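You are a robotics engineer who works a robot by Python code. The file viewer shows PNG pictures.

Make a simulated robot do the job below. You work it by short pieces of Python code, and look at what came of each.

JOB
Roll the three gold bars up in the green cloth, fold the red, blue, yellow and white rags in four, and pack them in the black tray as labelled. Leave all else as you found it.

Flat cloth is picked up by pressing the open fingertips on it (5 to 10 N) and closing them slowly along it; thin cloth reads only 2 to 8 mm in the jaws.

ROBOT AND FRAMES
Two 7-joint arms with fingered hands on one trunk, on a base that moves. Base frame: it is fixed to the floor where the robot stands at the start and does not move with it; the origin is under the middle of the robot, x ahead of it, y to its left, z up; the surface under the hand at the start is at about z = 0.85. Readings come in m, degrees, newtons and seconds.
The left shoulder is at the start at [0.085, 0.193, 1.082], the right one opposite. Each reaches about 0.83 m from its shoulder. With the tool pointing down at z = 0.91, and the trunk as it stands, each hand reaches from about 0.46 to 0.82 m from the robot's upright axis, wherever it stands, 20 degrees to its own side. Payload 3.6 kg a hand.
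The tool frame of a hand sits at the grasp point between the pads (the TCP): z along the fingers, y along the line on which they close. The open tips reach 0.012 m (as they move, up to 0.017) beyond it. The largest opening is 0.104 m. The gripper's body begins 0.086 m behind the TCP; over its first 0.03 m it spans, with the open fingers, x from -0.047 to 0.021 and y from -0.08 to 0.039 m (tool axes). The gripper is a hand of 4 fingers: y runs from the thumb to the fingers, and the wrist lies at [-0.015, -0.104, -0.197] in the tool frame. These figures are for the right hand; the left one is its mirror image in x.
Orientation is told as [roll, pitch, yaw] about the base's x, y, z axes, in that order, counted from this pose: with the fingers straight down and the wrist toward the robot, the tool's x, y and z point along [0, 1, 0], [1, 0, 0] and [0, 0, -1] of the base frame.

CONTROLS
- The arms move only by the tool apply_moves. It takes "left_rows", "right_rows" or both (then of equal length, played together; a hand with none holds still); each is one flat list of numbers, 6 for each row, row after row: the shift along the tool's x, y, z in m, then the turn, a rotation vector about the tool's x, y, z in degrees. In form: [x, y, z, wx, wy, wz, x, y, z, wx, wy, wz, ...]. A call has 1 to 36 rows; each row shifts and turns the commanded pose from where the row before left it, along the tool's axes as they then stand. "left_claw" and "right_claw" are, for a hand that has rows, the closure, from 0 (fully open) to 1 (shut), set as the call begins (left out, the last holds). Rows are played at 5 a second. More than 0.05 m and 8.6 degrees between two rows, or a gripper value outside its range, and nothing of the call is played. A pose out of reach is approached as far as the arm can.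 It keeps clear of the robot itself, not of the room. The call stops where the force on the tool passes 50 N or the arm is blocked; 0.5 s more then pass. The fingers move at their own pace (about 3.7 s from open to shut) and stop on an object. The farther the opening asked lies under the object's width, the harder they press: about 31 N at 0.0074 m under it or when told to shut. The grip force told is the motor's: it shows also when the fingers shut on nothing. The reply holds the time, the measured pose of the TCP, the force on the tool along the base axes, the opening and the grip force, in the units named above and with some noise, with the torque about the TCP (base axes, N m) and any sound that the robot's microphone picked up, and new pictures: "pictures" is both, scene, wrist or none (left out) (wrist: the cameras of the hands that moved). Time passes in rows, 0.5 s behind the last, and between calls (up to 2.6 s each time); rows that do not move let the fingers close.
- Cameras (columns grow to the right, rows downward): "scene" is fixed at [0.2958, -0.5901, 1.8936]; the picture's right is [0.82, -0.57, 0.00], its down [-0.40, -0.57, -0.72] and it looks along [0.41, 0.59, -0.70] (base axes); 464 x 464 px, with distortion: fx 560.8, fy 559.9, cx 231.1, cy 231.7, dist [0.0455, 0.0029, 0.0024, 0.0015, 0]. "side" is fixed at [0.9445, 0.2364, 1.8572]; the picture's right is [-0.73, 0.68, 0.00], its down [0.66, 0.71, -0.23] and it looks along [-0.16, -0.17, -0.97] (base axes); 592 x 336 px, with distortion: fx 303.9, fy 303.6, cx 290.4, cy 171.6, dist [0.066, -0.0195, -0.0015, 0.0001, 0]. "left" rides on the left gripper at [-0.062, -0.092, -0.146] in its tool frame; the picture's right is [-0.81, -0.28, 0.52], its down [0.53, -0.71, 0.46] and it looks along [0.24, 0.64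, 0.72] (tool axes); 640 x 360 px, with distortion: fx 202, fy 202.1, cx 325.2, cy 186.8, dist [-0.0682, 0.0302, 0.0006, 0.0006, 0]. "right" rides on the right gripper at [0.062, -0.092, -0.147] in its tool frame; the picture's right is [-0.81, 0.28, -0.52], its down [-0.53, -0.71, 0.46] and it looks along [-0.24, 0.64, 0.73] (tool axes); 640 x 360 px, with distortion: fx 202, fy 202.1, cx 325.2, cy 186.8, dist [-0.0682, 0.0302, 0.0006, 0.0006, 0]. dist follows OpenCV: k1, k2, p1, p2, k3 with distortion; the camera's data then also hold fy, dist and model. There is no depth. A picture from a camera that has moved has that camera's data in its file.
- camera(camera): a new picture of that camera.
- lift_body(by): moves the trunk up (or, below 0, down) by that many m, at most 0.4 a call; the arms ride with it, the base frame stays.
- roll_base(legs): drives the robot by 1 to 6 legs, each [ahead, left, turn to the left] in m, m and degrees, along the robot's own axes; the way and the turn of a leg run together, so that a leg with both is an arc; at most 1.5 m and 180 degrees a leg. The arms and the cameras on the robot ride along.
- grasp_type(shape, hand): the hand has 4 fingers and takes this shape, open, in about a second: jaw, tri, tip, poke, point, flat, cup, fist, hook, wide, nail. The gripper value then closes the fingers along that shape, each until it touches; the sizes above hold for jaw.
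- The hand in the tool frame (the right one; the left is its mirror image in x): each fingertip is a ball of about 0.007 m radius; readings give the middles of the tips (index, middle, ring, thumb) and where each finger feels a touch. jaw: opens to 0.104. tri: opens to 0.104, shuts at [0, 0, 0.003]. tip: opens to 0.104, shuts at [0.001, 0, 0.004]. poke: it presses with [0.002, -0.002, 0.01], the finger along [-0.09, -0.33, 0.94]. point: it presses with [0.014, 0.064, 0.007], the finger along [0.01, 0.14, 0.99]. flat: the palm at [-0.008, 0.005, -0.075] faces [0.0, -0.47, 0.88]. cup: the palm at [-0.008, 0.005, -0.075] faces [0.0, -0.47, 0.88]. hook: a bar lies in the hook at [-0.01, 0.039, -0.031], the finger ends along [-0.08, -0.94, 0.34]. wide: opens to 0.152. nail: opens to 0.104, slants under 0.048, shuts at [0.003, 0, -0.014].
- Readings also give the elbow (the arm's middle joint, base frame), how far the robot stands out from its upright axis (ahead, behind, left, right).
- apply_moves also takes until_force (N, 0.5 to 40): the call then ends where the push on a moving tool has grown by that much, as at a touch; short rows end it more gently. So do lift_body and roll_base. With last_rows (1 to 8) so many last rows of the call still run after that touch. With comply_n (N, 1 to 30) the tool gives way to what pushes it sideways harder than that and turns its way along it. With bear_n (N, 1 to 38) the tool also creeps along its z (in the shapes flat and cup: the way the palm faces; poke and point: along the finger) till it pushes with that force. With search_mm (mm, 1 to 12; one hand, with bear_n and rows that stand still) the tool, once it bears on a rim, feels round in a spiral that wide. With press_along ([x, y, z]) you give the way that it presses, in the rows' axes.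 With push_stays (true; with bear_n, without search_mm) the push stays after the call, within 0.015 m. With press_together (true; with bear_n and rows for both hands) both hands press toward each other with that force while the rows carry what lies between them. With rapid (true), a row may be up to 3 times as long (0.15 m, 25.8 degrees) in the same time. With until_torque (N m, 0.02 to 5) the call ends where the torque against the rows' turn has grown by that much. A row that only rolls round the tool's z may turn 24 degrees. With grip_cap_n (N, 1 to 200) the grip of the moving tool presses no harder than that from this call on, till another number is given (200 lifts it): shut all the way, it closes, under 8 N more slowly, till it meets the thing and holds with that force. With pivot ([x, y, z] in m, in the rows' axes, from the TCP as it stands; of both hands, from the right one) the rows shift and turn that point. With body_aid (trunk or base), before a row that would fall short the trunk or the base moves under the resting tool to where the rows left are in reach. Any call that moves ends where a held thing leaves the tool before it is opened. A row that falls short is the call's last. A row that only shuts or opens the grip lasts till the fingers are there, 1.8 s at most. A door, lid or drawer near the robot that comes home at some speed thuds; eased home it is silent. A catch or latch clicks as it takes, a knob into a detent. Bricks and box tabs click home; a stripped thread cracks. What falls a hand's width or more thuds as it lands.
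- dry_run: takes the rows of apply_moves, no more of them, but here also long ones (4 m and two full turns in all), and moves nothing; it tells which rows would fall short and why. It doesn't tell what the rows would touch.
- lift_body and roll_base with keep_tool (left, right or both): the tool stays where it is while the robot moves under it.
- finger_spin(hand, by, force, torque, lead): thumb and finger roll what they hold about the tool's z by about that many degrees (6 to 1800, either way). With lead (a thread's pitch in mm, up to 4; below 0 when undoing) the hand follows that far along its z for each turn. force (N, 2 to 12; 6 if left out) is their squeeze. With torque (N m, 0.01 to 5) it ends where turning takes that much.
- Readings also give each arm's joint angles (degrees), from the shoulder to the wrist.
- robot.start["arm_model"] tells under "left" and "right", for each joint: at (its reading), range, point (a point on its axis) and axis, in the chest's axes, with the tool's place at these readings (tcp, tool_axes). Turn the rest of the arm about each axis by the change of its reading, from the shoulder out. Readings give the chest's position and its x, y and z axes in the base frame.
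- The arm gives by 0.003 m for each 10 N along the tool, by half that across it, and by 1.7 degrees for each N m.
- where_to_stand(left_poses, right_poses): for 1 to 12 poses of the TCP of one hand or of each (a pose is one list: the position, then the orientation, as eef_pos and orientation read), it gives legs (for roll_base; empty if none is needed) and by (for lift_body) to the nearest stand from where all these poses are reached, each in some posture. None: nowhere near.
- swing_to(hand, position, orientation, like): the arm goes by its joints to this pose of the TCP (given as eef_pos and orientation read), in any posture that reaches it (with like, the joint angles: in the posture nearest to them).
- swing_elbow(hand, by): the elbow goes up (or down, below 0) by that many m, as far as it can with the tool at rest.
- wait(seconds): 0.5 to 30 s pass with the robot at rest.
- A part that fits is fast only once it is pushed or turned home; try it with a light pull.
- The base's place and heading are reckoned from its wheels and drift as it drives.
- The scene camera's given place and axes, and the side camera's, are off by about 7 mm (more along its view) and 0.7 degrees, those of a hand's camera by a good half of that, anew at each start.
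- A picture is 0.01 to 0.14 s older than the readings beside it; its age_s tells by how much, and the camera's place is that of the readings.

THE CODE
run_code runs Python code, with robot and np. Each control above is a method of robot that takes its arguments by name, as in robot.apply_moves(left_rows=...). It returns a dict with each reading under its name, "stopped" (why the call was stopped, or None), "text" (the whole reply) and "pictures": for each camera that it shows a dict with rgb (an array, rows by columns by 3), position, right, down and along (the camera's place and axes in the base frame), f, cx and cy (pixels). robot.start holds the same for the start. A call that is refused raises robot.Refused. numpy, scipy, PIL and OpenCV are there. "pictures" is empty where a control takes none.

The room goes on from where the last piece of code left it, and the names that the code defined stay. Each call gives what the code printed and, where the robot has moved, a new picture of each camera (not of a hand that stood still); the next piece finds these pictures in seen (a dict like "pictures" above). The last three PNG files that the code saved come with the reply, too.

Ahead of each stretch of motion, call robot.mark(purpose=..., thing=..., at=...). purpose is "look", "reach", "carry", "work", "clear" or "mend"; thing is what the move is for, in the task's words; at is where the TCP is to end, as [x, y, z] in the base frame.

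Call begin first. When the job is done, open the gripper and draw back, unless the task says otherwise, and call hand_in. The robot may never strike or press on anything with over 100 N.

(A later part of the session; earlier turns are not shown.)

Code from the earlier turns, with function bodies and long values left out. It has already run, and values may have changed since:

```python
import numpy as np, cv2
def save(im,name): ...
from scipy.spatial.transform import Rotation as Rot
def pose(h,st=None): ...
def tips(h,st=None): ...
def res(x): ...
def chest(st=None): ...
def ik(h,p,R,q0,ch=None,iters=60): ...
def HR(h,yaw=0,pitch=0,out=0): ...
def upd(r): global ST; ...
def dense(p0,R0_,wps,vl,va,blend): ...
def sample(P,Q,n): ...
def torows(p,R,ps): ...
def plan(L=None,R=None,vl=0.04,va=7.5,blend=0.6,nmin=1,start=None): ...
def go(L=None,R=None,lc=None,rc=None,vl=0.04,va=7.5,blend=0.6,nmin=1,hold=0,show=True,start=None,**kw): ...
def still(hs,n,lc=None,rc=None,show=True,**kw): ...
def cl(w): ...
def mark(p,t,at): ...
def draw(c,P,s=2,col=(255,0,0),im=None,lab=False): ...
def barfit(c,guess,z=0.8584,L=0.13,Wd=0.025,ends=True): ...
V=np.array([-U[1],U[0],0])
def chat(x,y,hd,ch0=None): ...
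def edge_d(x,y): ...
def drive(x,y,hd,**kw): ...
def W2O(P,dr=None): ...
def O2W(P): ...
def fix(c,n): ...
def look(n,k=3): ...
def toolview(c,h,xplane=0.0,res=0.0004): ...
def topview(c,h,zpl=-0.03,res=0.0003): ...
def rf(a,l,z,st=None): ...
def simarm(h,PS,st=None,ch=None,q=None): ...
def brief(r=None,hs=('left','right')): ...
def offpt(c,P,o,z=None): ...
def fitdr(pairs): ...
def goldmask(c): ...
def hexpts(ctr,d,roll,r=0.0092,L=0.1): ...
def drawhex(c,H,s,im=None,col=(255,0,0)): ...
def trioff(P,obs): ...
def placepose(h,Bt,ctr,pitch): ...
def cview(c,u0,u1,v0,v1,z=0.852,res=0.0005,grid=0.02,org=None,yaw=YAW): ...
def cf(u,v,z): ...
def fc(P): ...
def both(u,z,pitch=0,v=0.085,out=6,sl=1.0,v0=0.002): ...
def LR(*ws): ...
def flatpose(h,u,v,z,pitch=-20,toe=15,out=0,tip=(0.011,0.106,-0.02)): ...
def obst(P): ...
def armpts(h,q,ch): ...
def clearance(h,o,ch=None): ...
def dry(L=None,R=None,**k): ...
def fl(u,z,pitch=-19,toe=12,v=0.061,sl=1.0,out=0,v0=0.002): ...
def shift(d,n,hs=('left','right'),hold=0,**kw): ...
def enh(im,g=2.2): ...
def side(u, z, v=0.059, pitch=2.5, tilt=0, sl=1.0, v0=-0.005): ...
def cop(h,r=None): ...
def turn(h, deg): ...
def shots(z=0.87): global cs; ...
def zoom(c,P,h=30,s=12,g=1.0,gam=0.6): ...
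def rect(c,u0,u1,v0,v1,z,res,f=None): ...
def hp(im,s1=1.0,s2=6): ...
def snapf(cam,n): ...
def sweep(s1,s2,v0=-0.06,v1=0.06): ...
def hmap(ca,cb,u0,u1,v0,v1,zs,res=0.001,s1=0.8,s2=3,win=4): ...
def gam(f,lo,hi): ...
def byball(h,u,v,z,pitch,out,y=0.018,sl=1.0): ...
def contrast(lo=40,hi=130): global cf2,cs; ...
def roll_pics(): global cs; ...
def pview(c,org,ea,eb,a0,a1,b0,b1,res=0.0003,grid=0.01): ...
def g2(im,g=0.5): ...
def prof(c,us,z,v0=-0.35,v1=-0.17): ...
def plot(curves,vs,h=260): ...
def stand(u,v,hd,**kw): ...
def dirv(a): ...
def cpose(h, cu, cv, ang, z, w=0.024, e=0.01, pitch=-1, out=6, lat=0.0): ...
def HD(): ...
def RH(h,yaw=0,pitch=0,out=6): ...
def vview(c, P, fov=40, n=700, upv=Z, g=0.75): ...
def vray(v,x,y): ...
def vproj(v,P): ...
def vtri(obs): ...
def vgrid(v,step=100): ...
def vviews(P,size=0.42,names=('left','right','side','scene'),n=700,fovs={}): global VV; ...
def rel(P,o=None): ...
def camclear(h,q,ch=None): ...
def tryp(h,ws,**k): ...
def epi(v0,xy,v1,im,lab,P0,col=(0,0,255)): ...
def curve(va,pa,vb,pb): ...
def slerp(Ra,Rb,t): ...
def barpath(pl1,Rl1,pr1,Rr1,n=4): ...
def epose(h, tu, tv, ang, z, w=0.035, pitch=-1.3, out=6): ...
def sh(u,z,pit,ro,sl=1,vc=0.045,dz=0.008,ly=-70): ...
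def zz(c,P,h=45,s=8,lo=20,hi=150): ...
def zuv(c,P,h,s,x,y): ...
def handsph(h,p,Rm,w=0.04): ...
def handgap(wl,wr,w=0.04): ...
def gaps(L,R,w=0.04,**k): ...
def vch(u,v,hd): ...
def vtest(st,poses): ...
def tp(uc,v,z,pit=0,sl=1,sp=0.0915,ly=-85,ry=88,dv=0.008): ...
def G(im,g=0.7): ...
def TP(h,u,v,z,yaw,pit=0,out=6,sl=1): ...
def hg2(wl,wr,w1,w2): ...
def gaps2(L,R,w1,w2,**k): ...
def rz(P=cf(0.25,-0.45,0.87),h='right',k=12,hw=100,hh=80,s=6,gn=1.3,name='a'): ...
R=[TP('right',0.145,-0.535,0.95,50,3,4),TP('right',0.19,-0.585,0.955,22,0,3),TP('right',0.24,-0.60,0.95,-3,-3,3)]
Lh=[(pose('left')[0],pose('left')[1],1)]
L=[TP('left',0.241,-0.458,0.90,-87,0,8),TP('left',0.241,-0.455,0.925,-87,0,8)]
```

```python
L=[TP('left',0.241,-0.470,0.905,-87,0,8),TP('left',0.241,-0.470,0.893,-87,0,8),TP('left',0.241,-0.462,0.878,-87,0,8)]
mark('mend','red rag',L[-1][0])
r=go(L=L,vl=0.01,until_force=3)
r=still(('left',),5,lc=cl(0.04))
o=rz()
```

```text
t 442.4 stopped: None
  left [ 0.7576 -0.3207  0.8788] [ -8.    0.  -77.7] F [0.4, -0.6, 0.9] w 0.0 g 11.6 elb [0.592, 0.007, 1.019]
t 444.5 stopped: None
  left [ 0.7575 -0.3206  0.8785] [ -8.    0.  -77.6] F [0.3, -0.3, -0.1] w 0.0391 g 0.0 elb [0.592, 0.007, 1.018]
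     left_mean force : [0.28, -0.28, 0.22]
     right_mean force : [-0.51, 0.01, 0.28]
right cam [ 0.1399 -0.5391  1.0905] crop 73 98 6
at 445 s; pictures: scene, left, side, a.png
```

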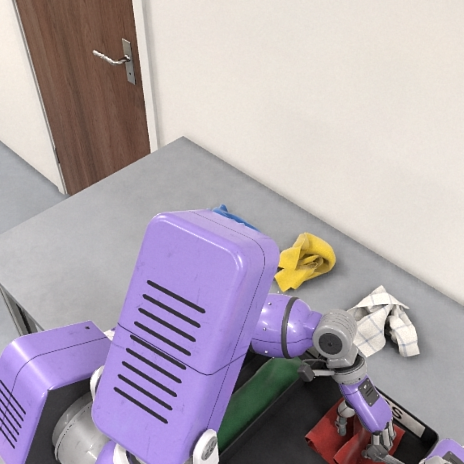

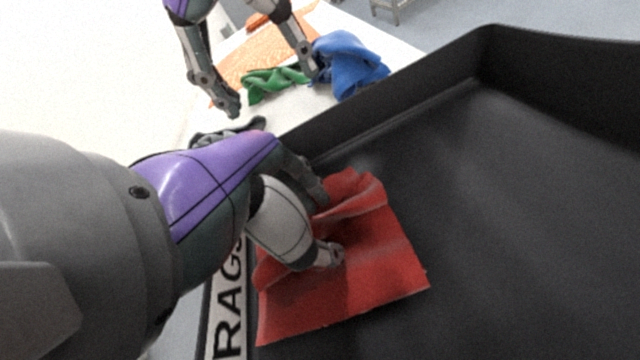

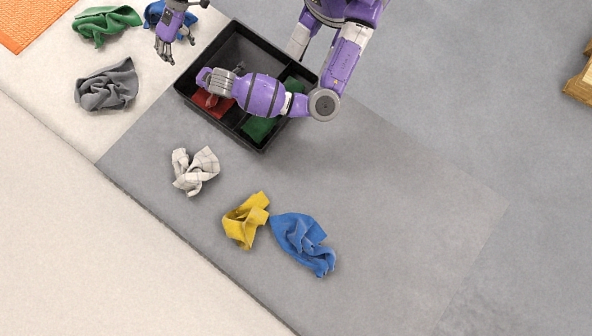

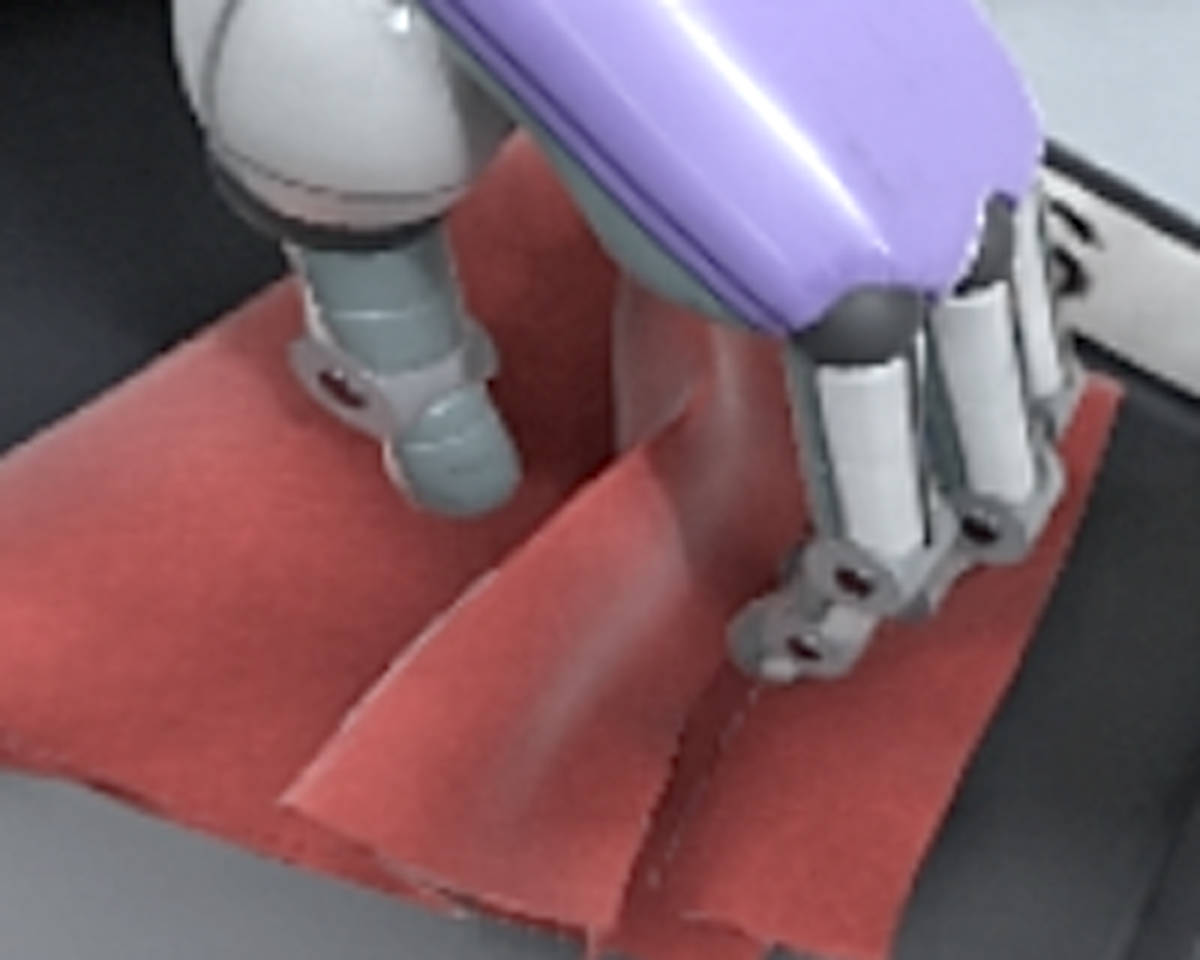

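```python
L=[TP('left',0.241,-0.460,0.915,-87,0,8),TP('left',0.25,-0.41,0.92,-86,-4,7),TP('left',0.252,-0.393,0.895,-85,-6,6)]
mark('mend','red rag',L[-1][0])
r=go(L=L,lc=cl(0.012),vl=0.03)
R=[TP('right',0.245,-0.55,0.95,-3,-2,2),TP('right',0.25,-0.495,0.925,-3,-1.3,0)]
print(gaps2([(pose('left')[0],pose('left')[1],1)],R,0.012,0.08))
if dry(R=R):
    mark('mend','red rag',R[-1][0]); r=go(R=R,hold=1)
    o=rz()
    cs={n:look(n,6) for n in ['left','right']}
    a=cview(cs['right'],0.14,0.36,-0.56,-0.32,z=0.862,res=0.0004,grid=0.02)
    b=cview(cs['left'],0.14,0.36,-0.56,-0.32,z=0.862,res=0.0004,grid=0.02)
    save(np.hstack([G(a),G(b)]),'b')
    print(fc(cs['left']['position'])); print([fc(p).round(4) for p in tips('right')])
```

```text
t 446.4 stopped: None
  left [ 0.7574 -0.2497  0.895 ] [ -6.   -6.  -75.9] F [0.5, -0.6, 0.1] w 0.0131 g 0.1 elb [0.552, 0.069, 1.013]
[0.15, 0.133, 0.099, 0.066, 0.049, 0.047]
6 rows: every row is in reach
   right low elbow [ 0.65  -0.667  1.13 ] end q [110.  51. -90. 134.  43. -87.  88.] err 0.0 clear (np.float64(0.123), 'j7', 'tray', 5)
t 447.8 stopped: None
  right [ 0.7727 -0.3508  0.9251] [ 0.2 -1.2  6.1] F [-0.8, -0.4, 0.4] w 0.0819 g 0.0 elb [0.65, -0.667, 1.131]
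right cam [ 0.1553 -0.4271  1.0658] crop 164 138 6
[ 0.1963 -0.2899  1.0351]
[array([ 0.2979, -0.4911,  0.9219]), array([ 0.2971, -0.5081,  0.9222]), array([ 0.2969, -0.5243,  0.9263]), array([ 0.2029, -0.4916,  0.9211])]
at 448 s; pictures: scene, right, left, side, a.png, b.png
```

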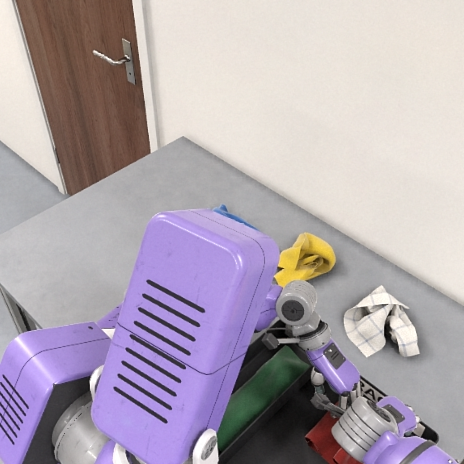

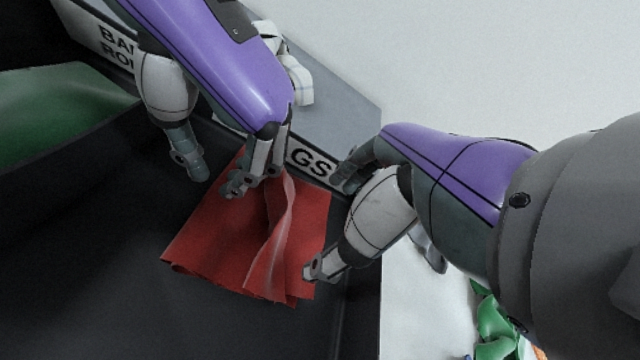

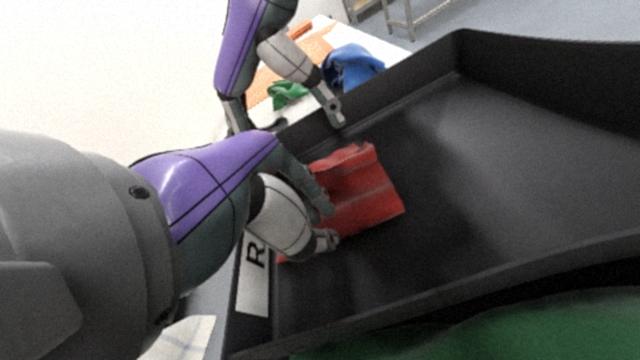

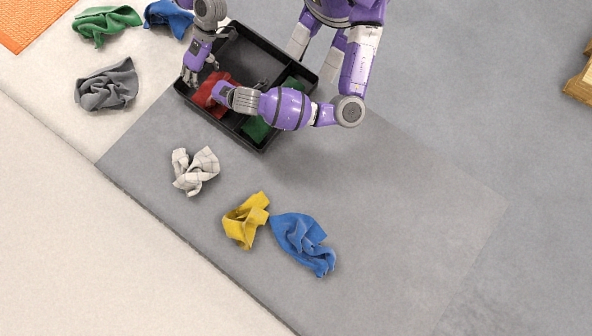

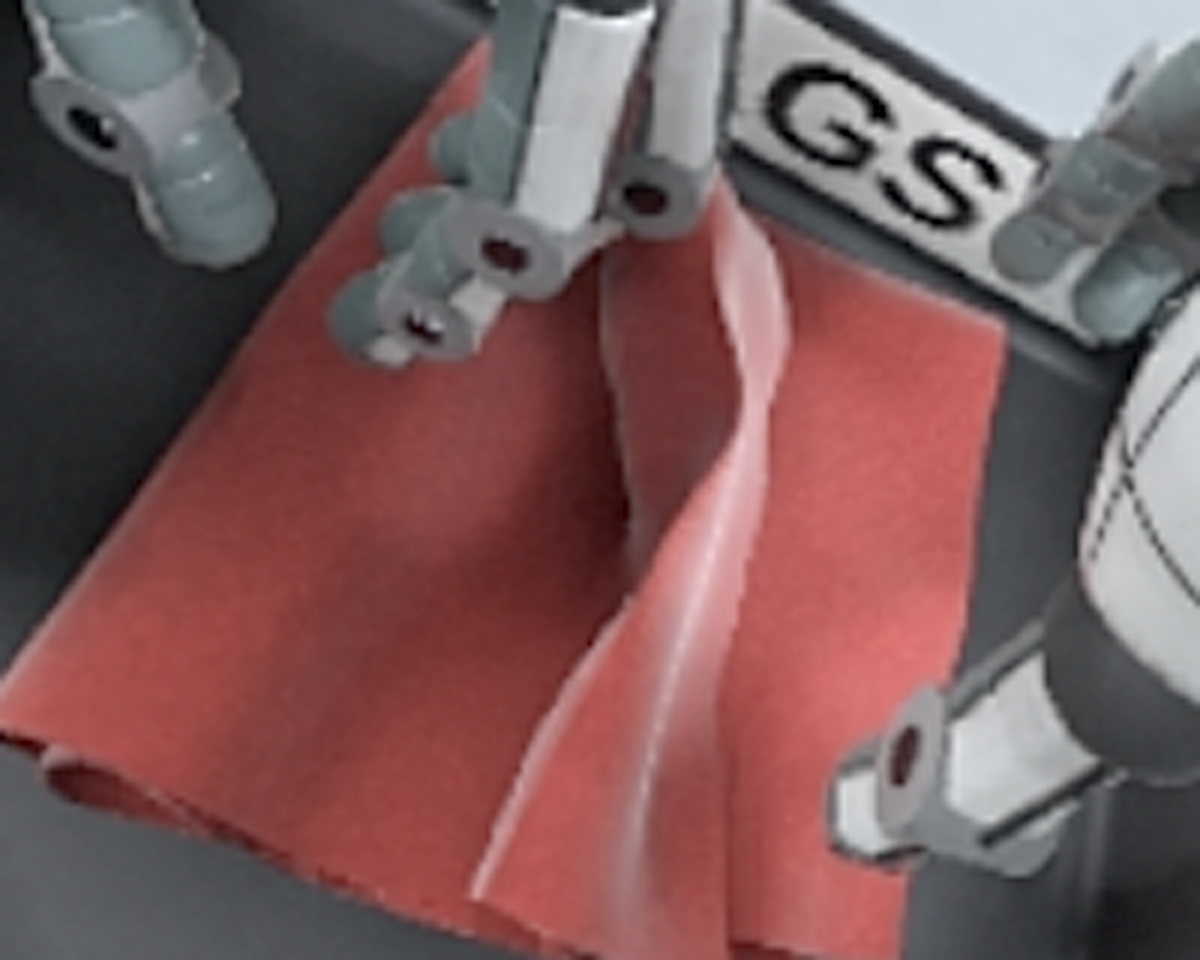

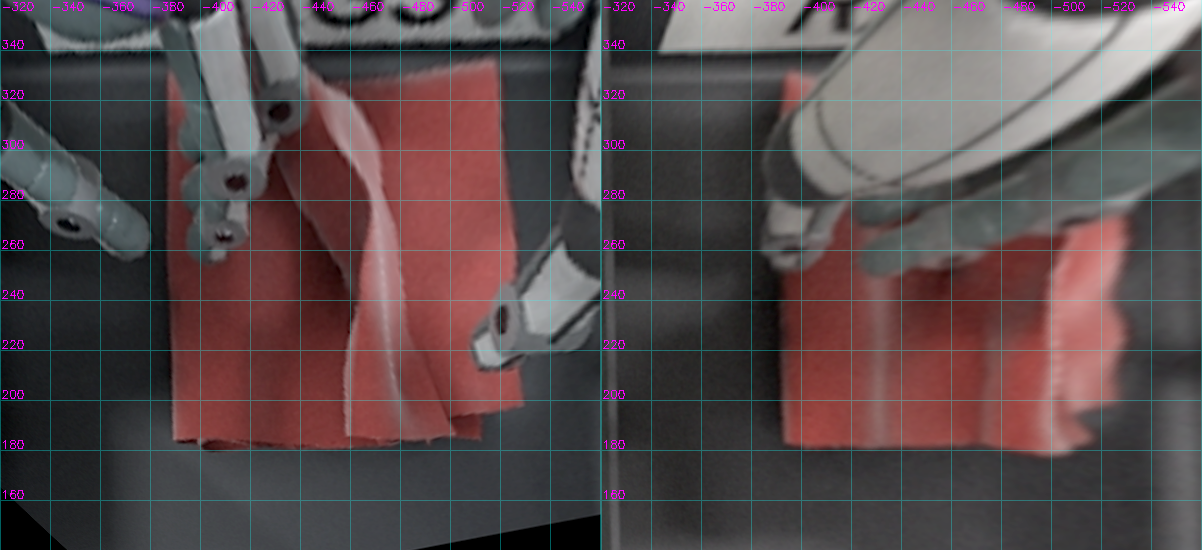

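```python
Lp=TP('left',0.242,-0.400,0.868,-85,-5,6); Rs=TP('right',0.222,-0.480,0.874,8,-1.0,-3)
print(hg2(Lp,Rs,0.0,0.034))
L=[TP('left',0.243,-0.399,0.888,-85,-5,6),Lp]
print(dry(L,[TP('right',0.222,-0.484,0.90,8,-1,-3),Rs]))
```

```text
(0.011, 7, 2)
6 rows: every row is in reach
   left low elbow [0.547 0.064 1.002] end q [ 82.  29. -60.  99.  83. -68. -27.] err 0.0001 clear (np.float64(0.046), 'bulb', 'tray', 5)
   right low elbow [ 0.648 -0.664  1.107] end q [105.  50. -97. 136.  33. -82.  84.] err 0.0002 clear (np.float64(0.073), 'j7', 'tray', 5)
   arm to arm (np.float64(0.09), 'cam', 'cam', 4)
True
at 448 s; pictures: scene, side
```

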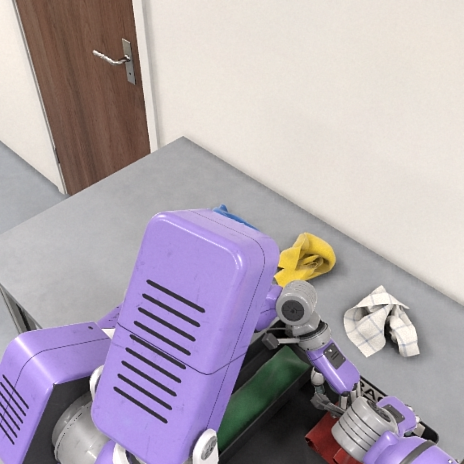

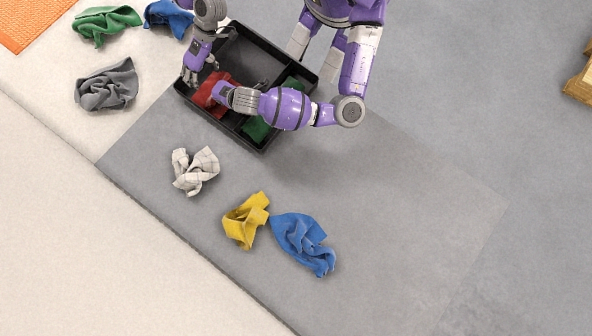

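```python
mark('mend','red rag',Lp[0])
L=[TP('left',0.243,-0.399,0.885,-85,-6,6),TP('left',0.242,-0.399,0.862,-85,-6,6)]
R=[TP('right',0.222,-0.486,0.908,8,-1,-2),TP('right',0.222,-0.482,0.902,8,-1,-2)]
r=go(L,R,lc=cl(0.004),rc=cl(0.034),vl=0.006,until_force=8,grip_cap_n=5)
print(tips('left')[:,2]); print(r['text'][:900])
o=rz()
```

```text
t 450.5 stopped: stopped in row 10 (left hand): the force on the tool changed by as much as was asked; the commanded pose now lies on the row's line, as far along as the tool got
  left [ 0.7489 -0.2583  0.8692] [ -5.8  -6.3 -75.9] F [0.2, -0.2, 2.4] w 0.0057 g 0.0 elb [0.545, 0.068, 1.002]
  right [ 0.742  -0.3449  0.905 ] [-1.8 -1.3 17.1] F [-0.6, 0.0, 0.5] w 0.034 g 0.2 elb [0.644, -0.674, 1.125]
[0.8674 0.8646 0.8671 0.8661]
time_s: 450.5
left_eef_pos: [0.7489, -0.2583, 0.8692]
left_orientation: [-5.8, -6.3, -75.9]
left_ft_force: [0.2, -0.2, 2.4]
left_wrist_torque: [0.05, -0.02, 0.02]
left_gripper_width: 0.0057
left_grasp_force: 0.0
left_shape: jaw
left_fingertips: [[-0.0055, 0.0089, 0.0034], [0.0103, 0.0093, 0.0046], [0.0274, 0.0092, 0.0004], [-0.0002, -0.0095, 0.0021]]
left_joint angles: [81.5, 29.8, -60.3, 99.7, 84.5, -66.6, -28.3]
left_elbow: [0.545, 0.068, 1.002]
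right_eef_pos: [0.742, -0.3449, 0.905]
right_orientation: [-1.8, -1.3, 17.1]
right_ft_force: [-0.6, 0.0, 0.5]
right_wrist_torque: [0.0, -0.05, -0.01]
right_gripper_width: 0.034
right_grasp_force: 0.2
right_shape: jaw
right_fingertips: [[0.006, 0.0236, 0.0042], [-0.0118, 0.0238, 0.0038], [-0.0274, 0.024, -0.0003], [0.0004, -0.0249, 0.0027]]
right_joint angles: [109.5, 52.4, -94.8, 138.6, 39.0, -81.8, 82.7]
right_elbow: [0.644, -0.674, 1.125]
lef
right cam [ 0.1143 -0.4312  1.0434] crop 196 111 6
at 450 s; pictures: scene, right, left, side, a.png
```

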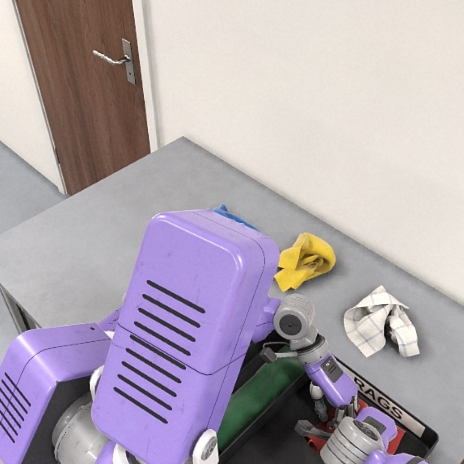

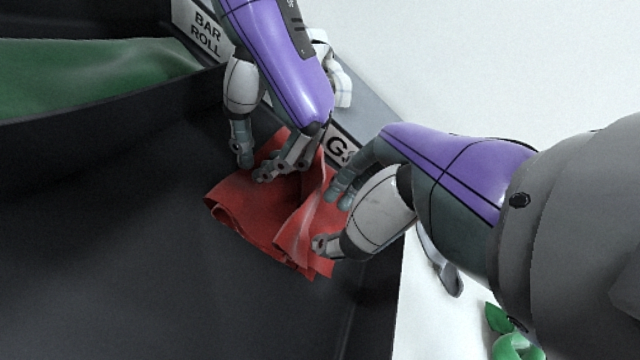

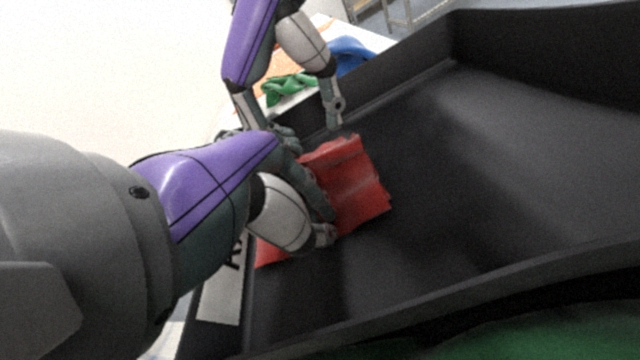

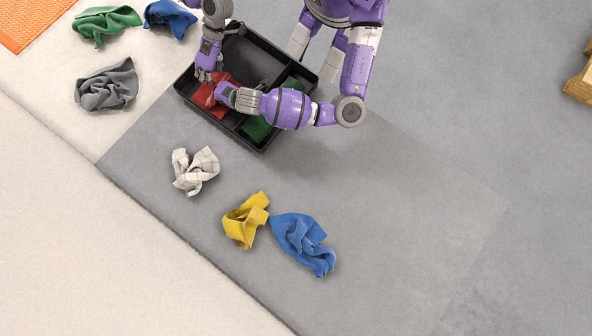

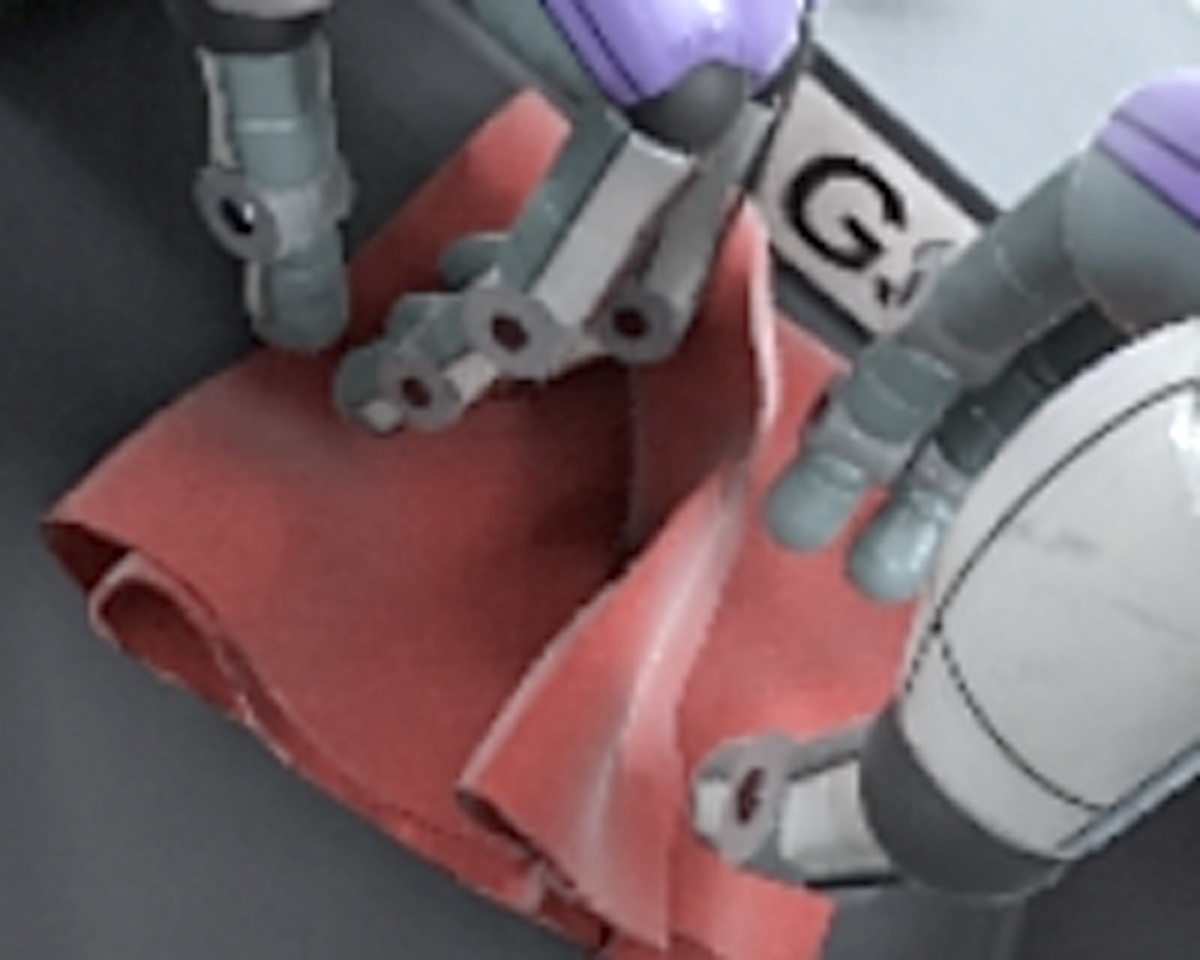

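```python
r=still(('left',),4,bear_n=9,push_stays=True)
R=[TP('right',0.221,-0.479,0.89,8,-1,-2),TP('right',0.221,-0.479,0.872,8,-1,-2)]
mark('mend','red rag',R[-1][0])
r=go(R=R,vl=0.005,until_force=3)
brief(); print(tips('right')[:,2]); print([k for k in r if 'touch' in k],[r[k] for k in r if 'touch' in k])
o=rz()
```

```text
t 451.8 stopped: None
  left [ 0.7486 -0.2591  0.8689] [ -5.8  -6.4 -75.4] F [-0.1, -1.1, 10.7] w 0.0025 g 0.0 elb [0.544, 0.068, 1.001]
     left_mean force : [0.44, -0.78, 7.52]
     left_still pressing with : 9
     right_mean force : [-0.59, -0.11, 0.39]
t 454.0 stopped: None
  right [ 0.7415 -0.3399  0.8728] [-2.1 -0.9 17.6] F [-0.7, -0.1, 0.8] w 0.0343 g 0.0 elb [0.646, -0.667, 1.107]
     left_still pressing with : 9
t 454.0 stopped: None
  left [ 0.7487 -0.2593  0.8682] [ -5.7  -6.4 -75.5] F [1.0, -2.0, 8.5] w 0.0037 g 1.6 elb [0.544, 0.068, 1.001]
  right [ 0.7415 -0.3399  0.8728] [-2.1 -0.9 17.6] F [-0.7, -0.1, 0.8] w 0.0343 g 0.0 elb [0.646, -0.667, 1.107]
     left_still pressing with : 9
[0.8688 0.8698 0.8745 0.8697]
[] []
right cam [ 0.1149 -0.4263  1.0115] crop 215 100 6
at 454 s; pictures: scene, right, side, a.png
```

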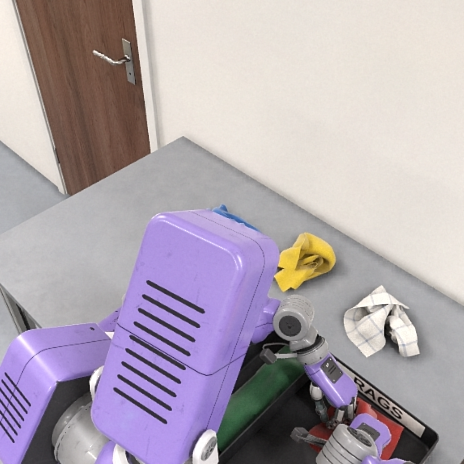

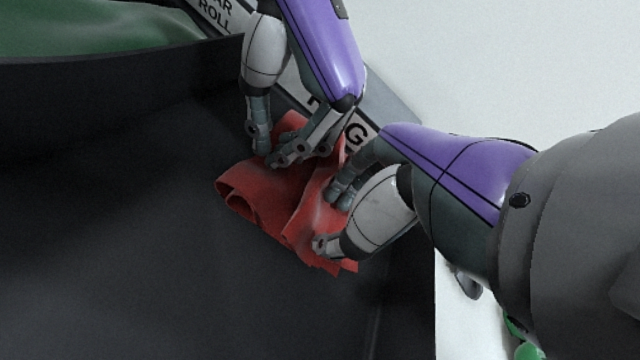

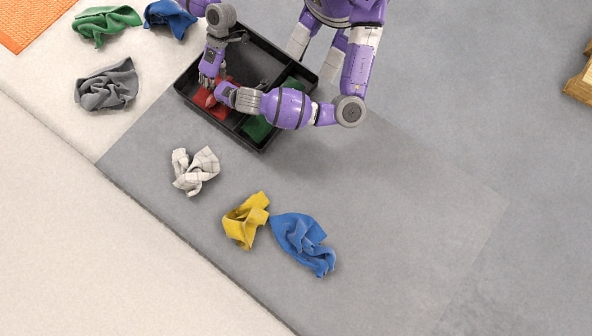

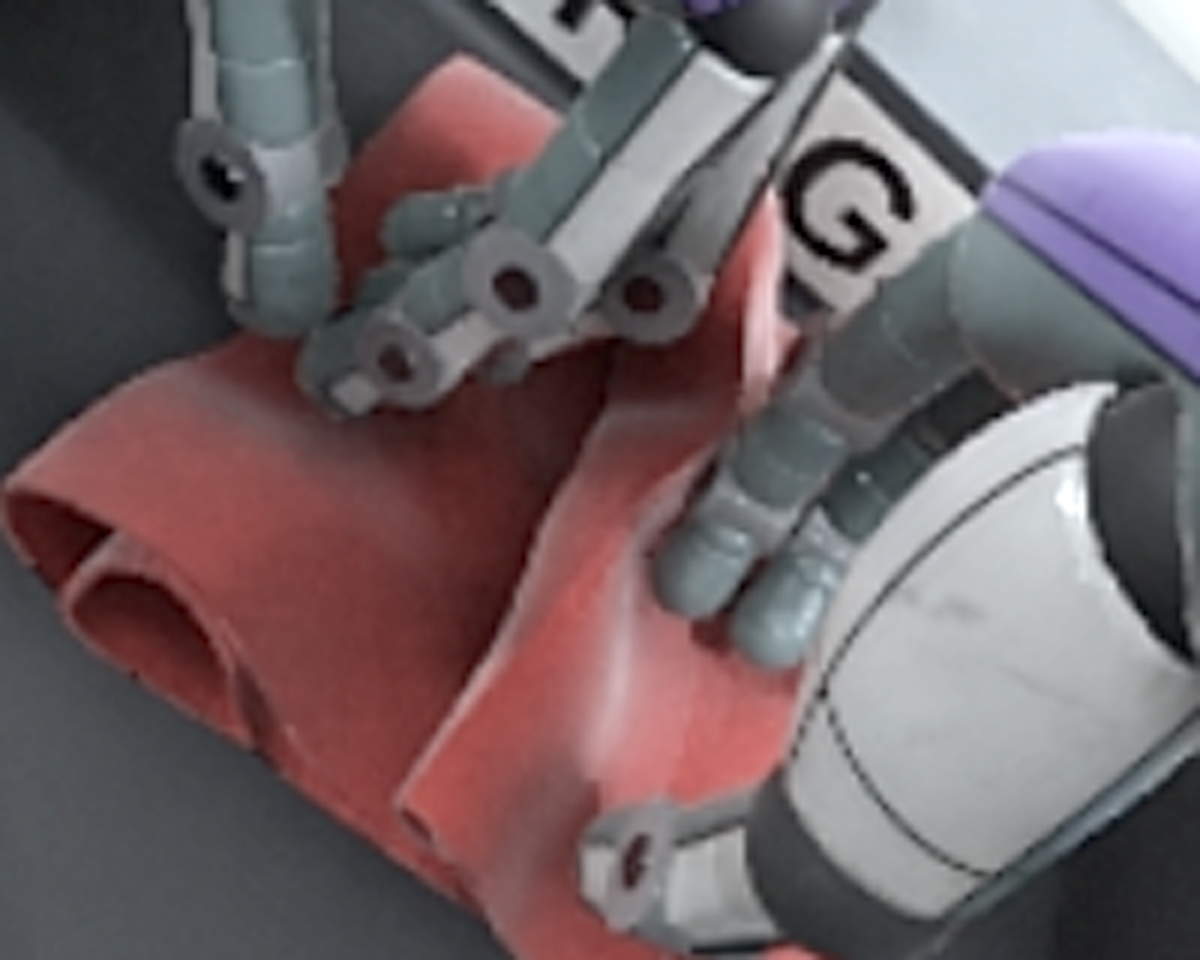

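```python
d=-V*0.026
t=pose('right')[1].T@d/9
rows=[0.0]*6*4+[float(x) for x in list(t)+[0,0,0]]*9+[0.0]*6
r=upd(robot.apply_moves(right_rows=rows,bear_n=2.5)); brief(r)
print(fc(pose('right')[0]),tips('right')[:,2])
o=rz(); o2=rz(h='left',gn=1.0,name='b')
```

```text
t 457.3 stopped: None
  left [ 0.7486 -0.2592  0.8682] [ -5.7  -6.4 -75.5] F [0.9, -1.8, 8.3] w 0.0035 g 1.0 elb [0.544, 0.068, 1.001]
  right [ 0.7451 -0.3663  0.8686] [-2.1 -1.  17.6] F [-0.3, 0.0, 0.8] w 0.0345 g 0.0 elb [0.626, -0.692, 1.109]
     left_still pressing with : 9
[ 0.221  -0.5055  0.8686] [0.8646 0.8657 0.8703 0.8655]
right cam [ 0.1141 -0.4528  1.0072] crop 197 79 6
left cam [ 0.1843 -0.297   1.007 ] crop 209 107 6
at 457 s; pictures: scene, right, side, a.png, b.png
```

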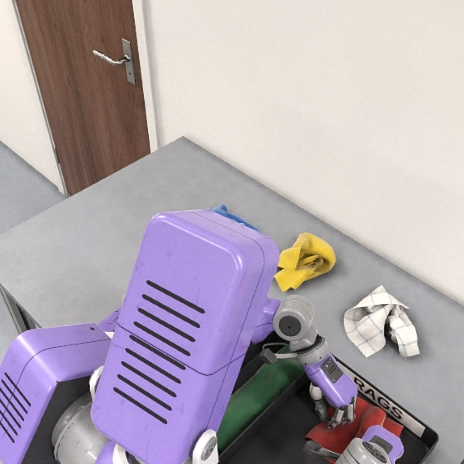

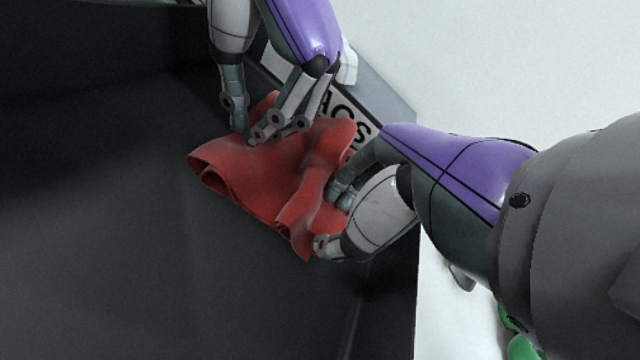

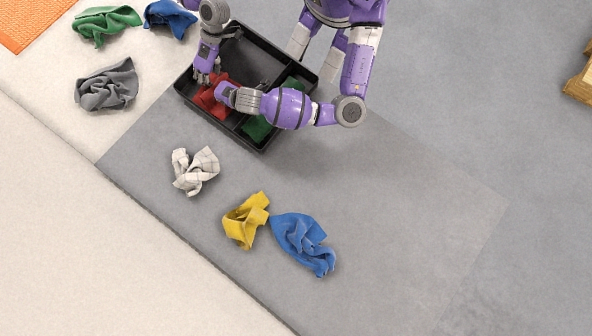

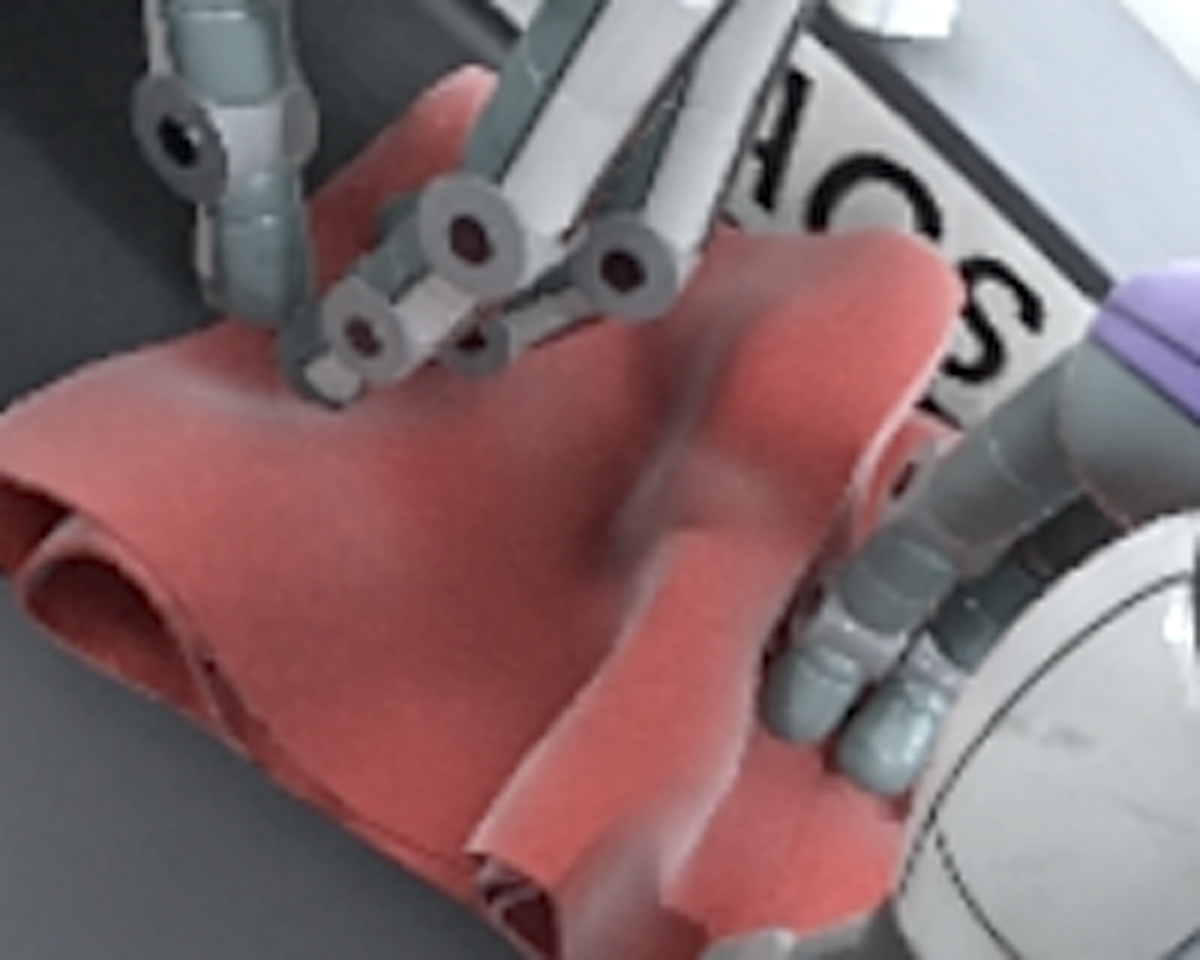

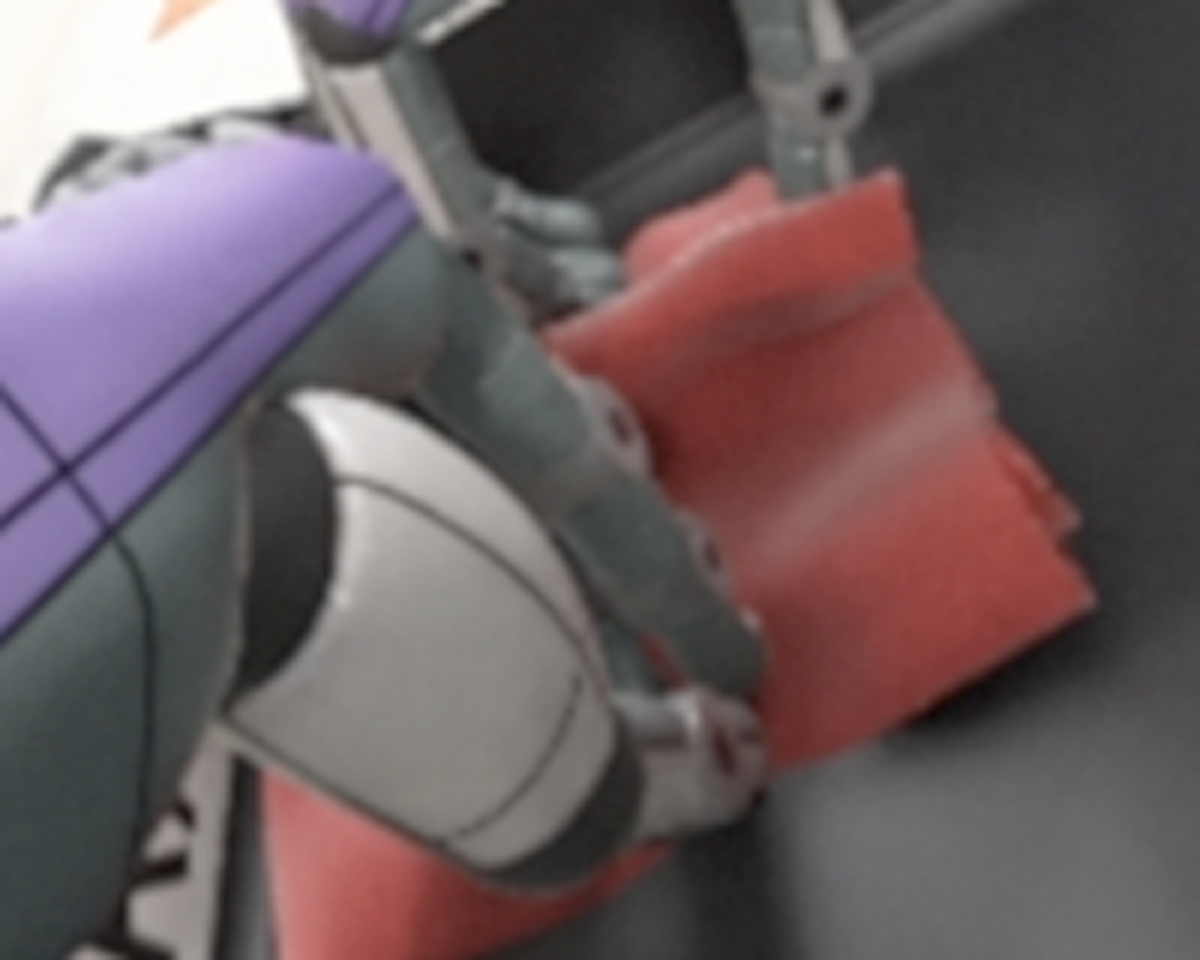

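```python
mark('mend','red rag',pose('left')[0]+V*0.022)
r=still(('right',),4,bear_n=9,push_stays=True)
d=V*0.022
t=pose('left')[1].T@d/8
rows=[0.0]*6*4+[float(x) for x in list(t)+[0,0,0]]*8+[0.0]*6
r=upd(robot.apply_moves(left_rows=rows,bear_n=2.5)); brief(r)
print(fc(pose('left')[0]),tips('left')[:,2])
o=rz(P=cf(0.25,-0.44,0.87),hw=115,s=5); o2=rz(h='left',gn=1.0,name='b')
```

```text
t 458.3 stopped: None
  right [ 0.7458 -0.3658  0.8671] [-2.  -1.1 17.7] F [-1.3, -0.5, 9.3] w 0.0354 g 0.2 elb [0.626, -0.691, 1.108]
     left_mean force : [0.68, -1.47, 8.71]
     left_still pressing with : 9
     right_mean force : [-0.91, -0.4, 7.12]
     right_still pressing with : 9
t 461.4 stopped: None
  left [ 0.7448 -0.2369  0.8689] [ -6.   -6.3 -75.5] F [0.6, -2.7, 3.2] w 0.0035 g 0.1 elb [0.534, 0.082, 1.003]
  right [ 0.7464 -0.3655  0.8679] [-2.  -1.  17.8] F [-0.6, 0.7, 8.8] w 0.0324 g 0.0 elb [0.626, -0.691, 1.108]
     right_still pressing with : 9
[ 0.2416 -0.3777  0.8689] [0.8668 0.8656 0.8673 0.8655]
right cam [ 0.1157 -0.4528  1.0064] crop 173 72 5
left cam [ 0.1849 -0.2747  1.0081] crop 208 94 6
at 462 s; pictures: scene, left, side, a.png, b.png
```

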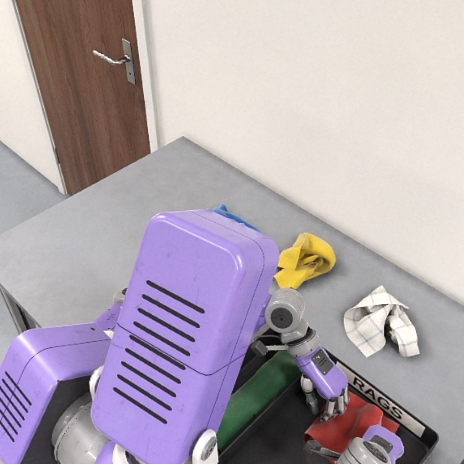

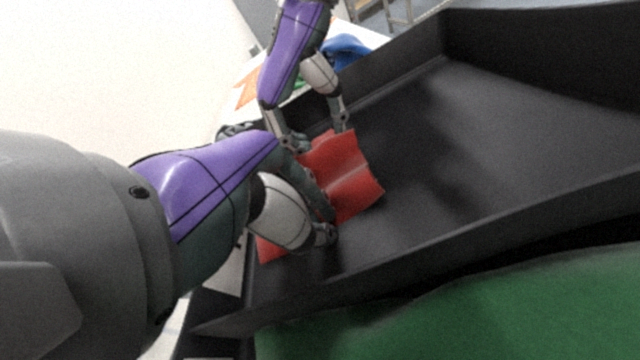

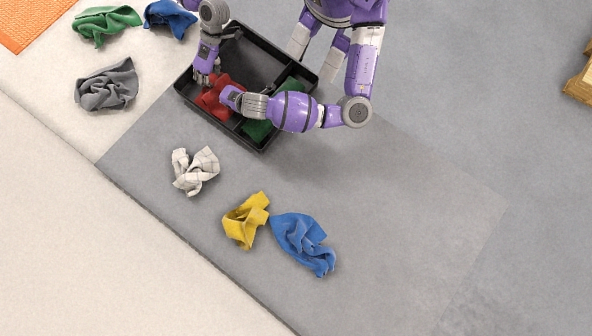

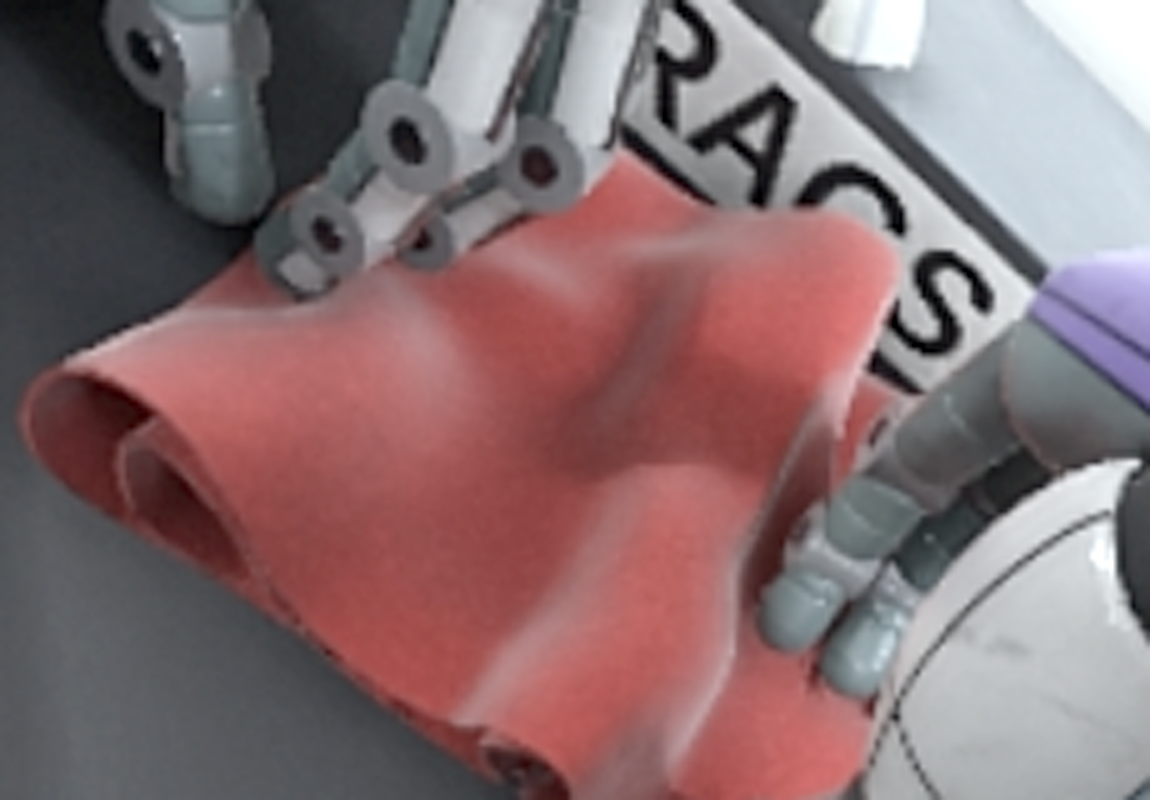

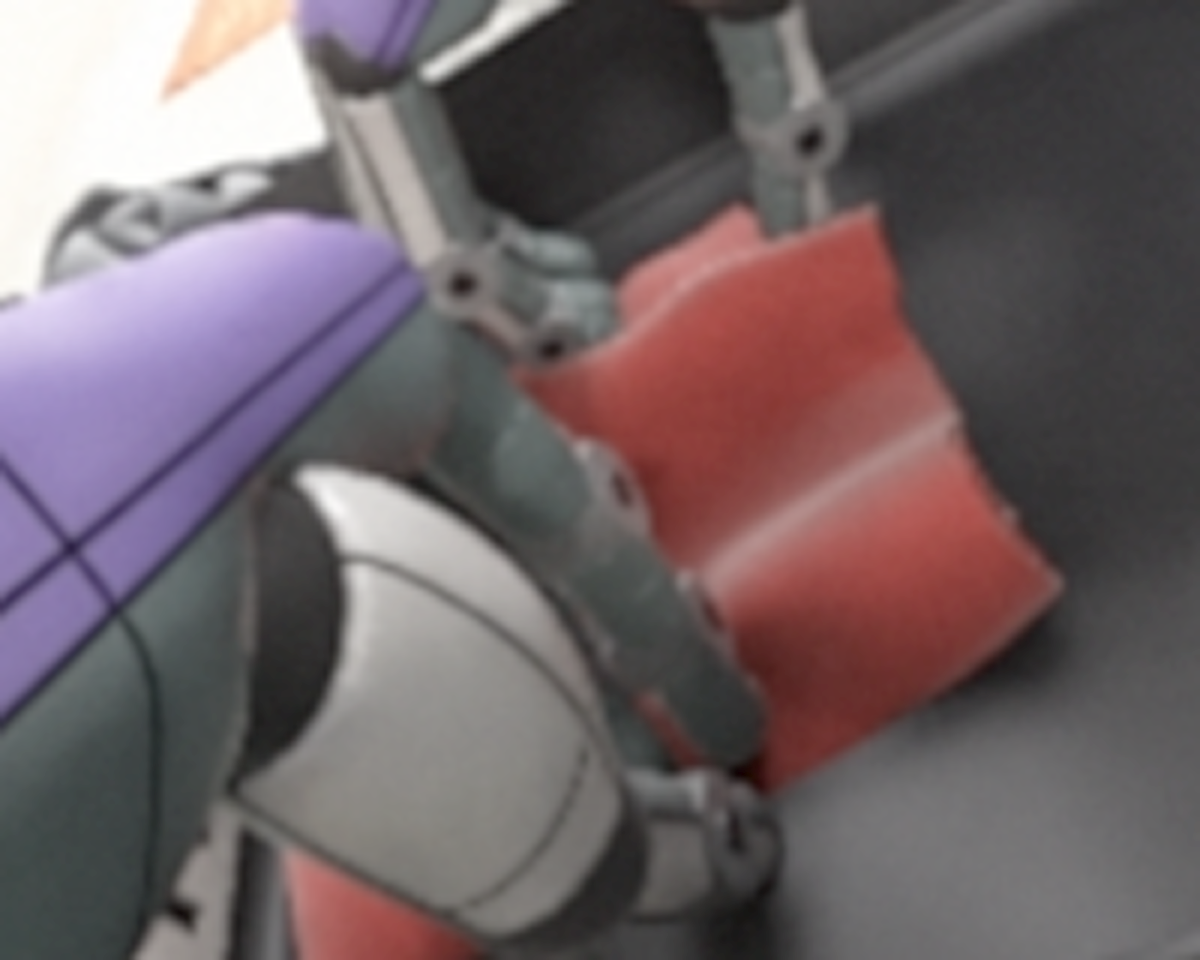

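```python
r=still(('left',),3,bear_n=9,push_stays=True,show=False)
p,Rm=pose('right'); p1=p-V*0.014; R1=Rot.from_euler('z',-12,degrees=True).as_matrix()@Rm
mark('mend','red rag',p1)
ps=[(p+(p1-p)*t,slerp(Rm,R1,t)) for t in np.arange(1,8)/7]
rows=[0.0]*6*3+torows(p,Rm,ps)+[0.0]*6
r=upd(robot.apply_moves(right_rows=rows,bear_n=3)); brief(r)
print(fc(pose('right')[0]),tips('right')[:,2])
o=rz(P=cf(0.25,-0.45,0.87),hw=115,hh=95,s=5); o2=rz(h='left',gn=1.0,name='b')
```

```text
t 465.2 stopped: None
  left [ 0.7451 -0.2367  0.868 ] [ -5.8  -6.3 -75.4] F [-0.2, -0.2, 7.8] w 0.0032 g 0.1 elb [0.533, 0.082, 1.002]
  right [ 0.7481 -0.3799  0.8672] [-2.6 -1.1  5.5] F [-0.6, 0.8, 2.3] w 0.0345 g 0.1 elb [0.631, -0.683, 1.1]
     left_still pressing with : 9
[ 0.2218 -0.5194  0.8672] [0.8641 0.8644 0.8692 0.864 ]
right cam [ 0.1279 -0.4441  1.005 ] crop 158 59 5
left cam [ 0.1848 -0.2744  1.0072] crop 208 93 6
at 465 s; pictures: scene, right, side, a.png, b.png
```

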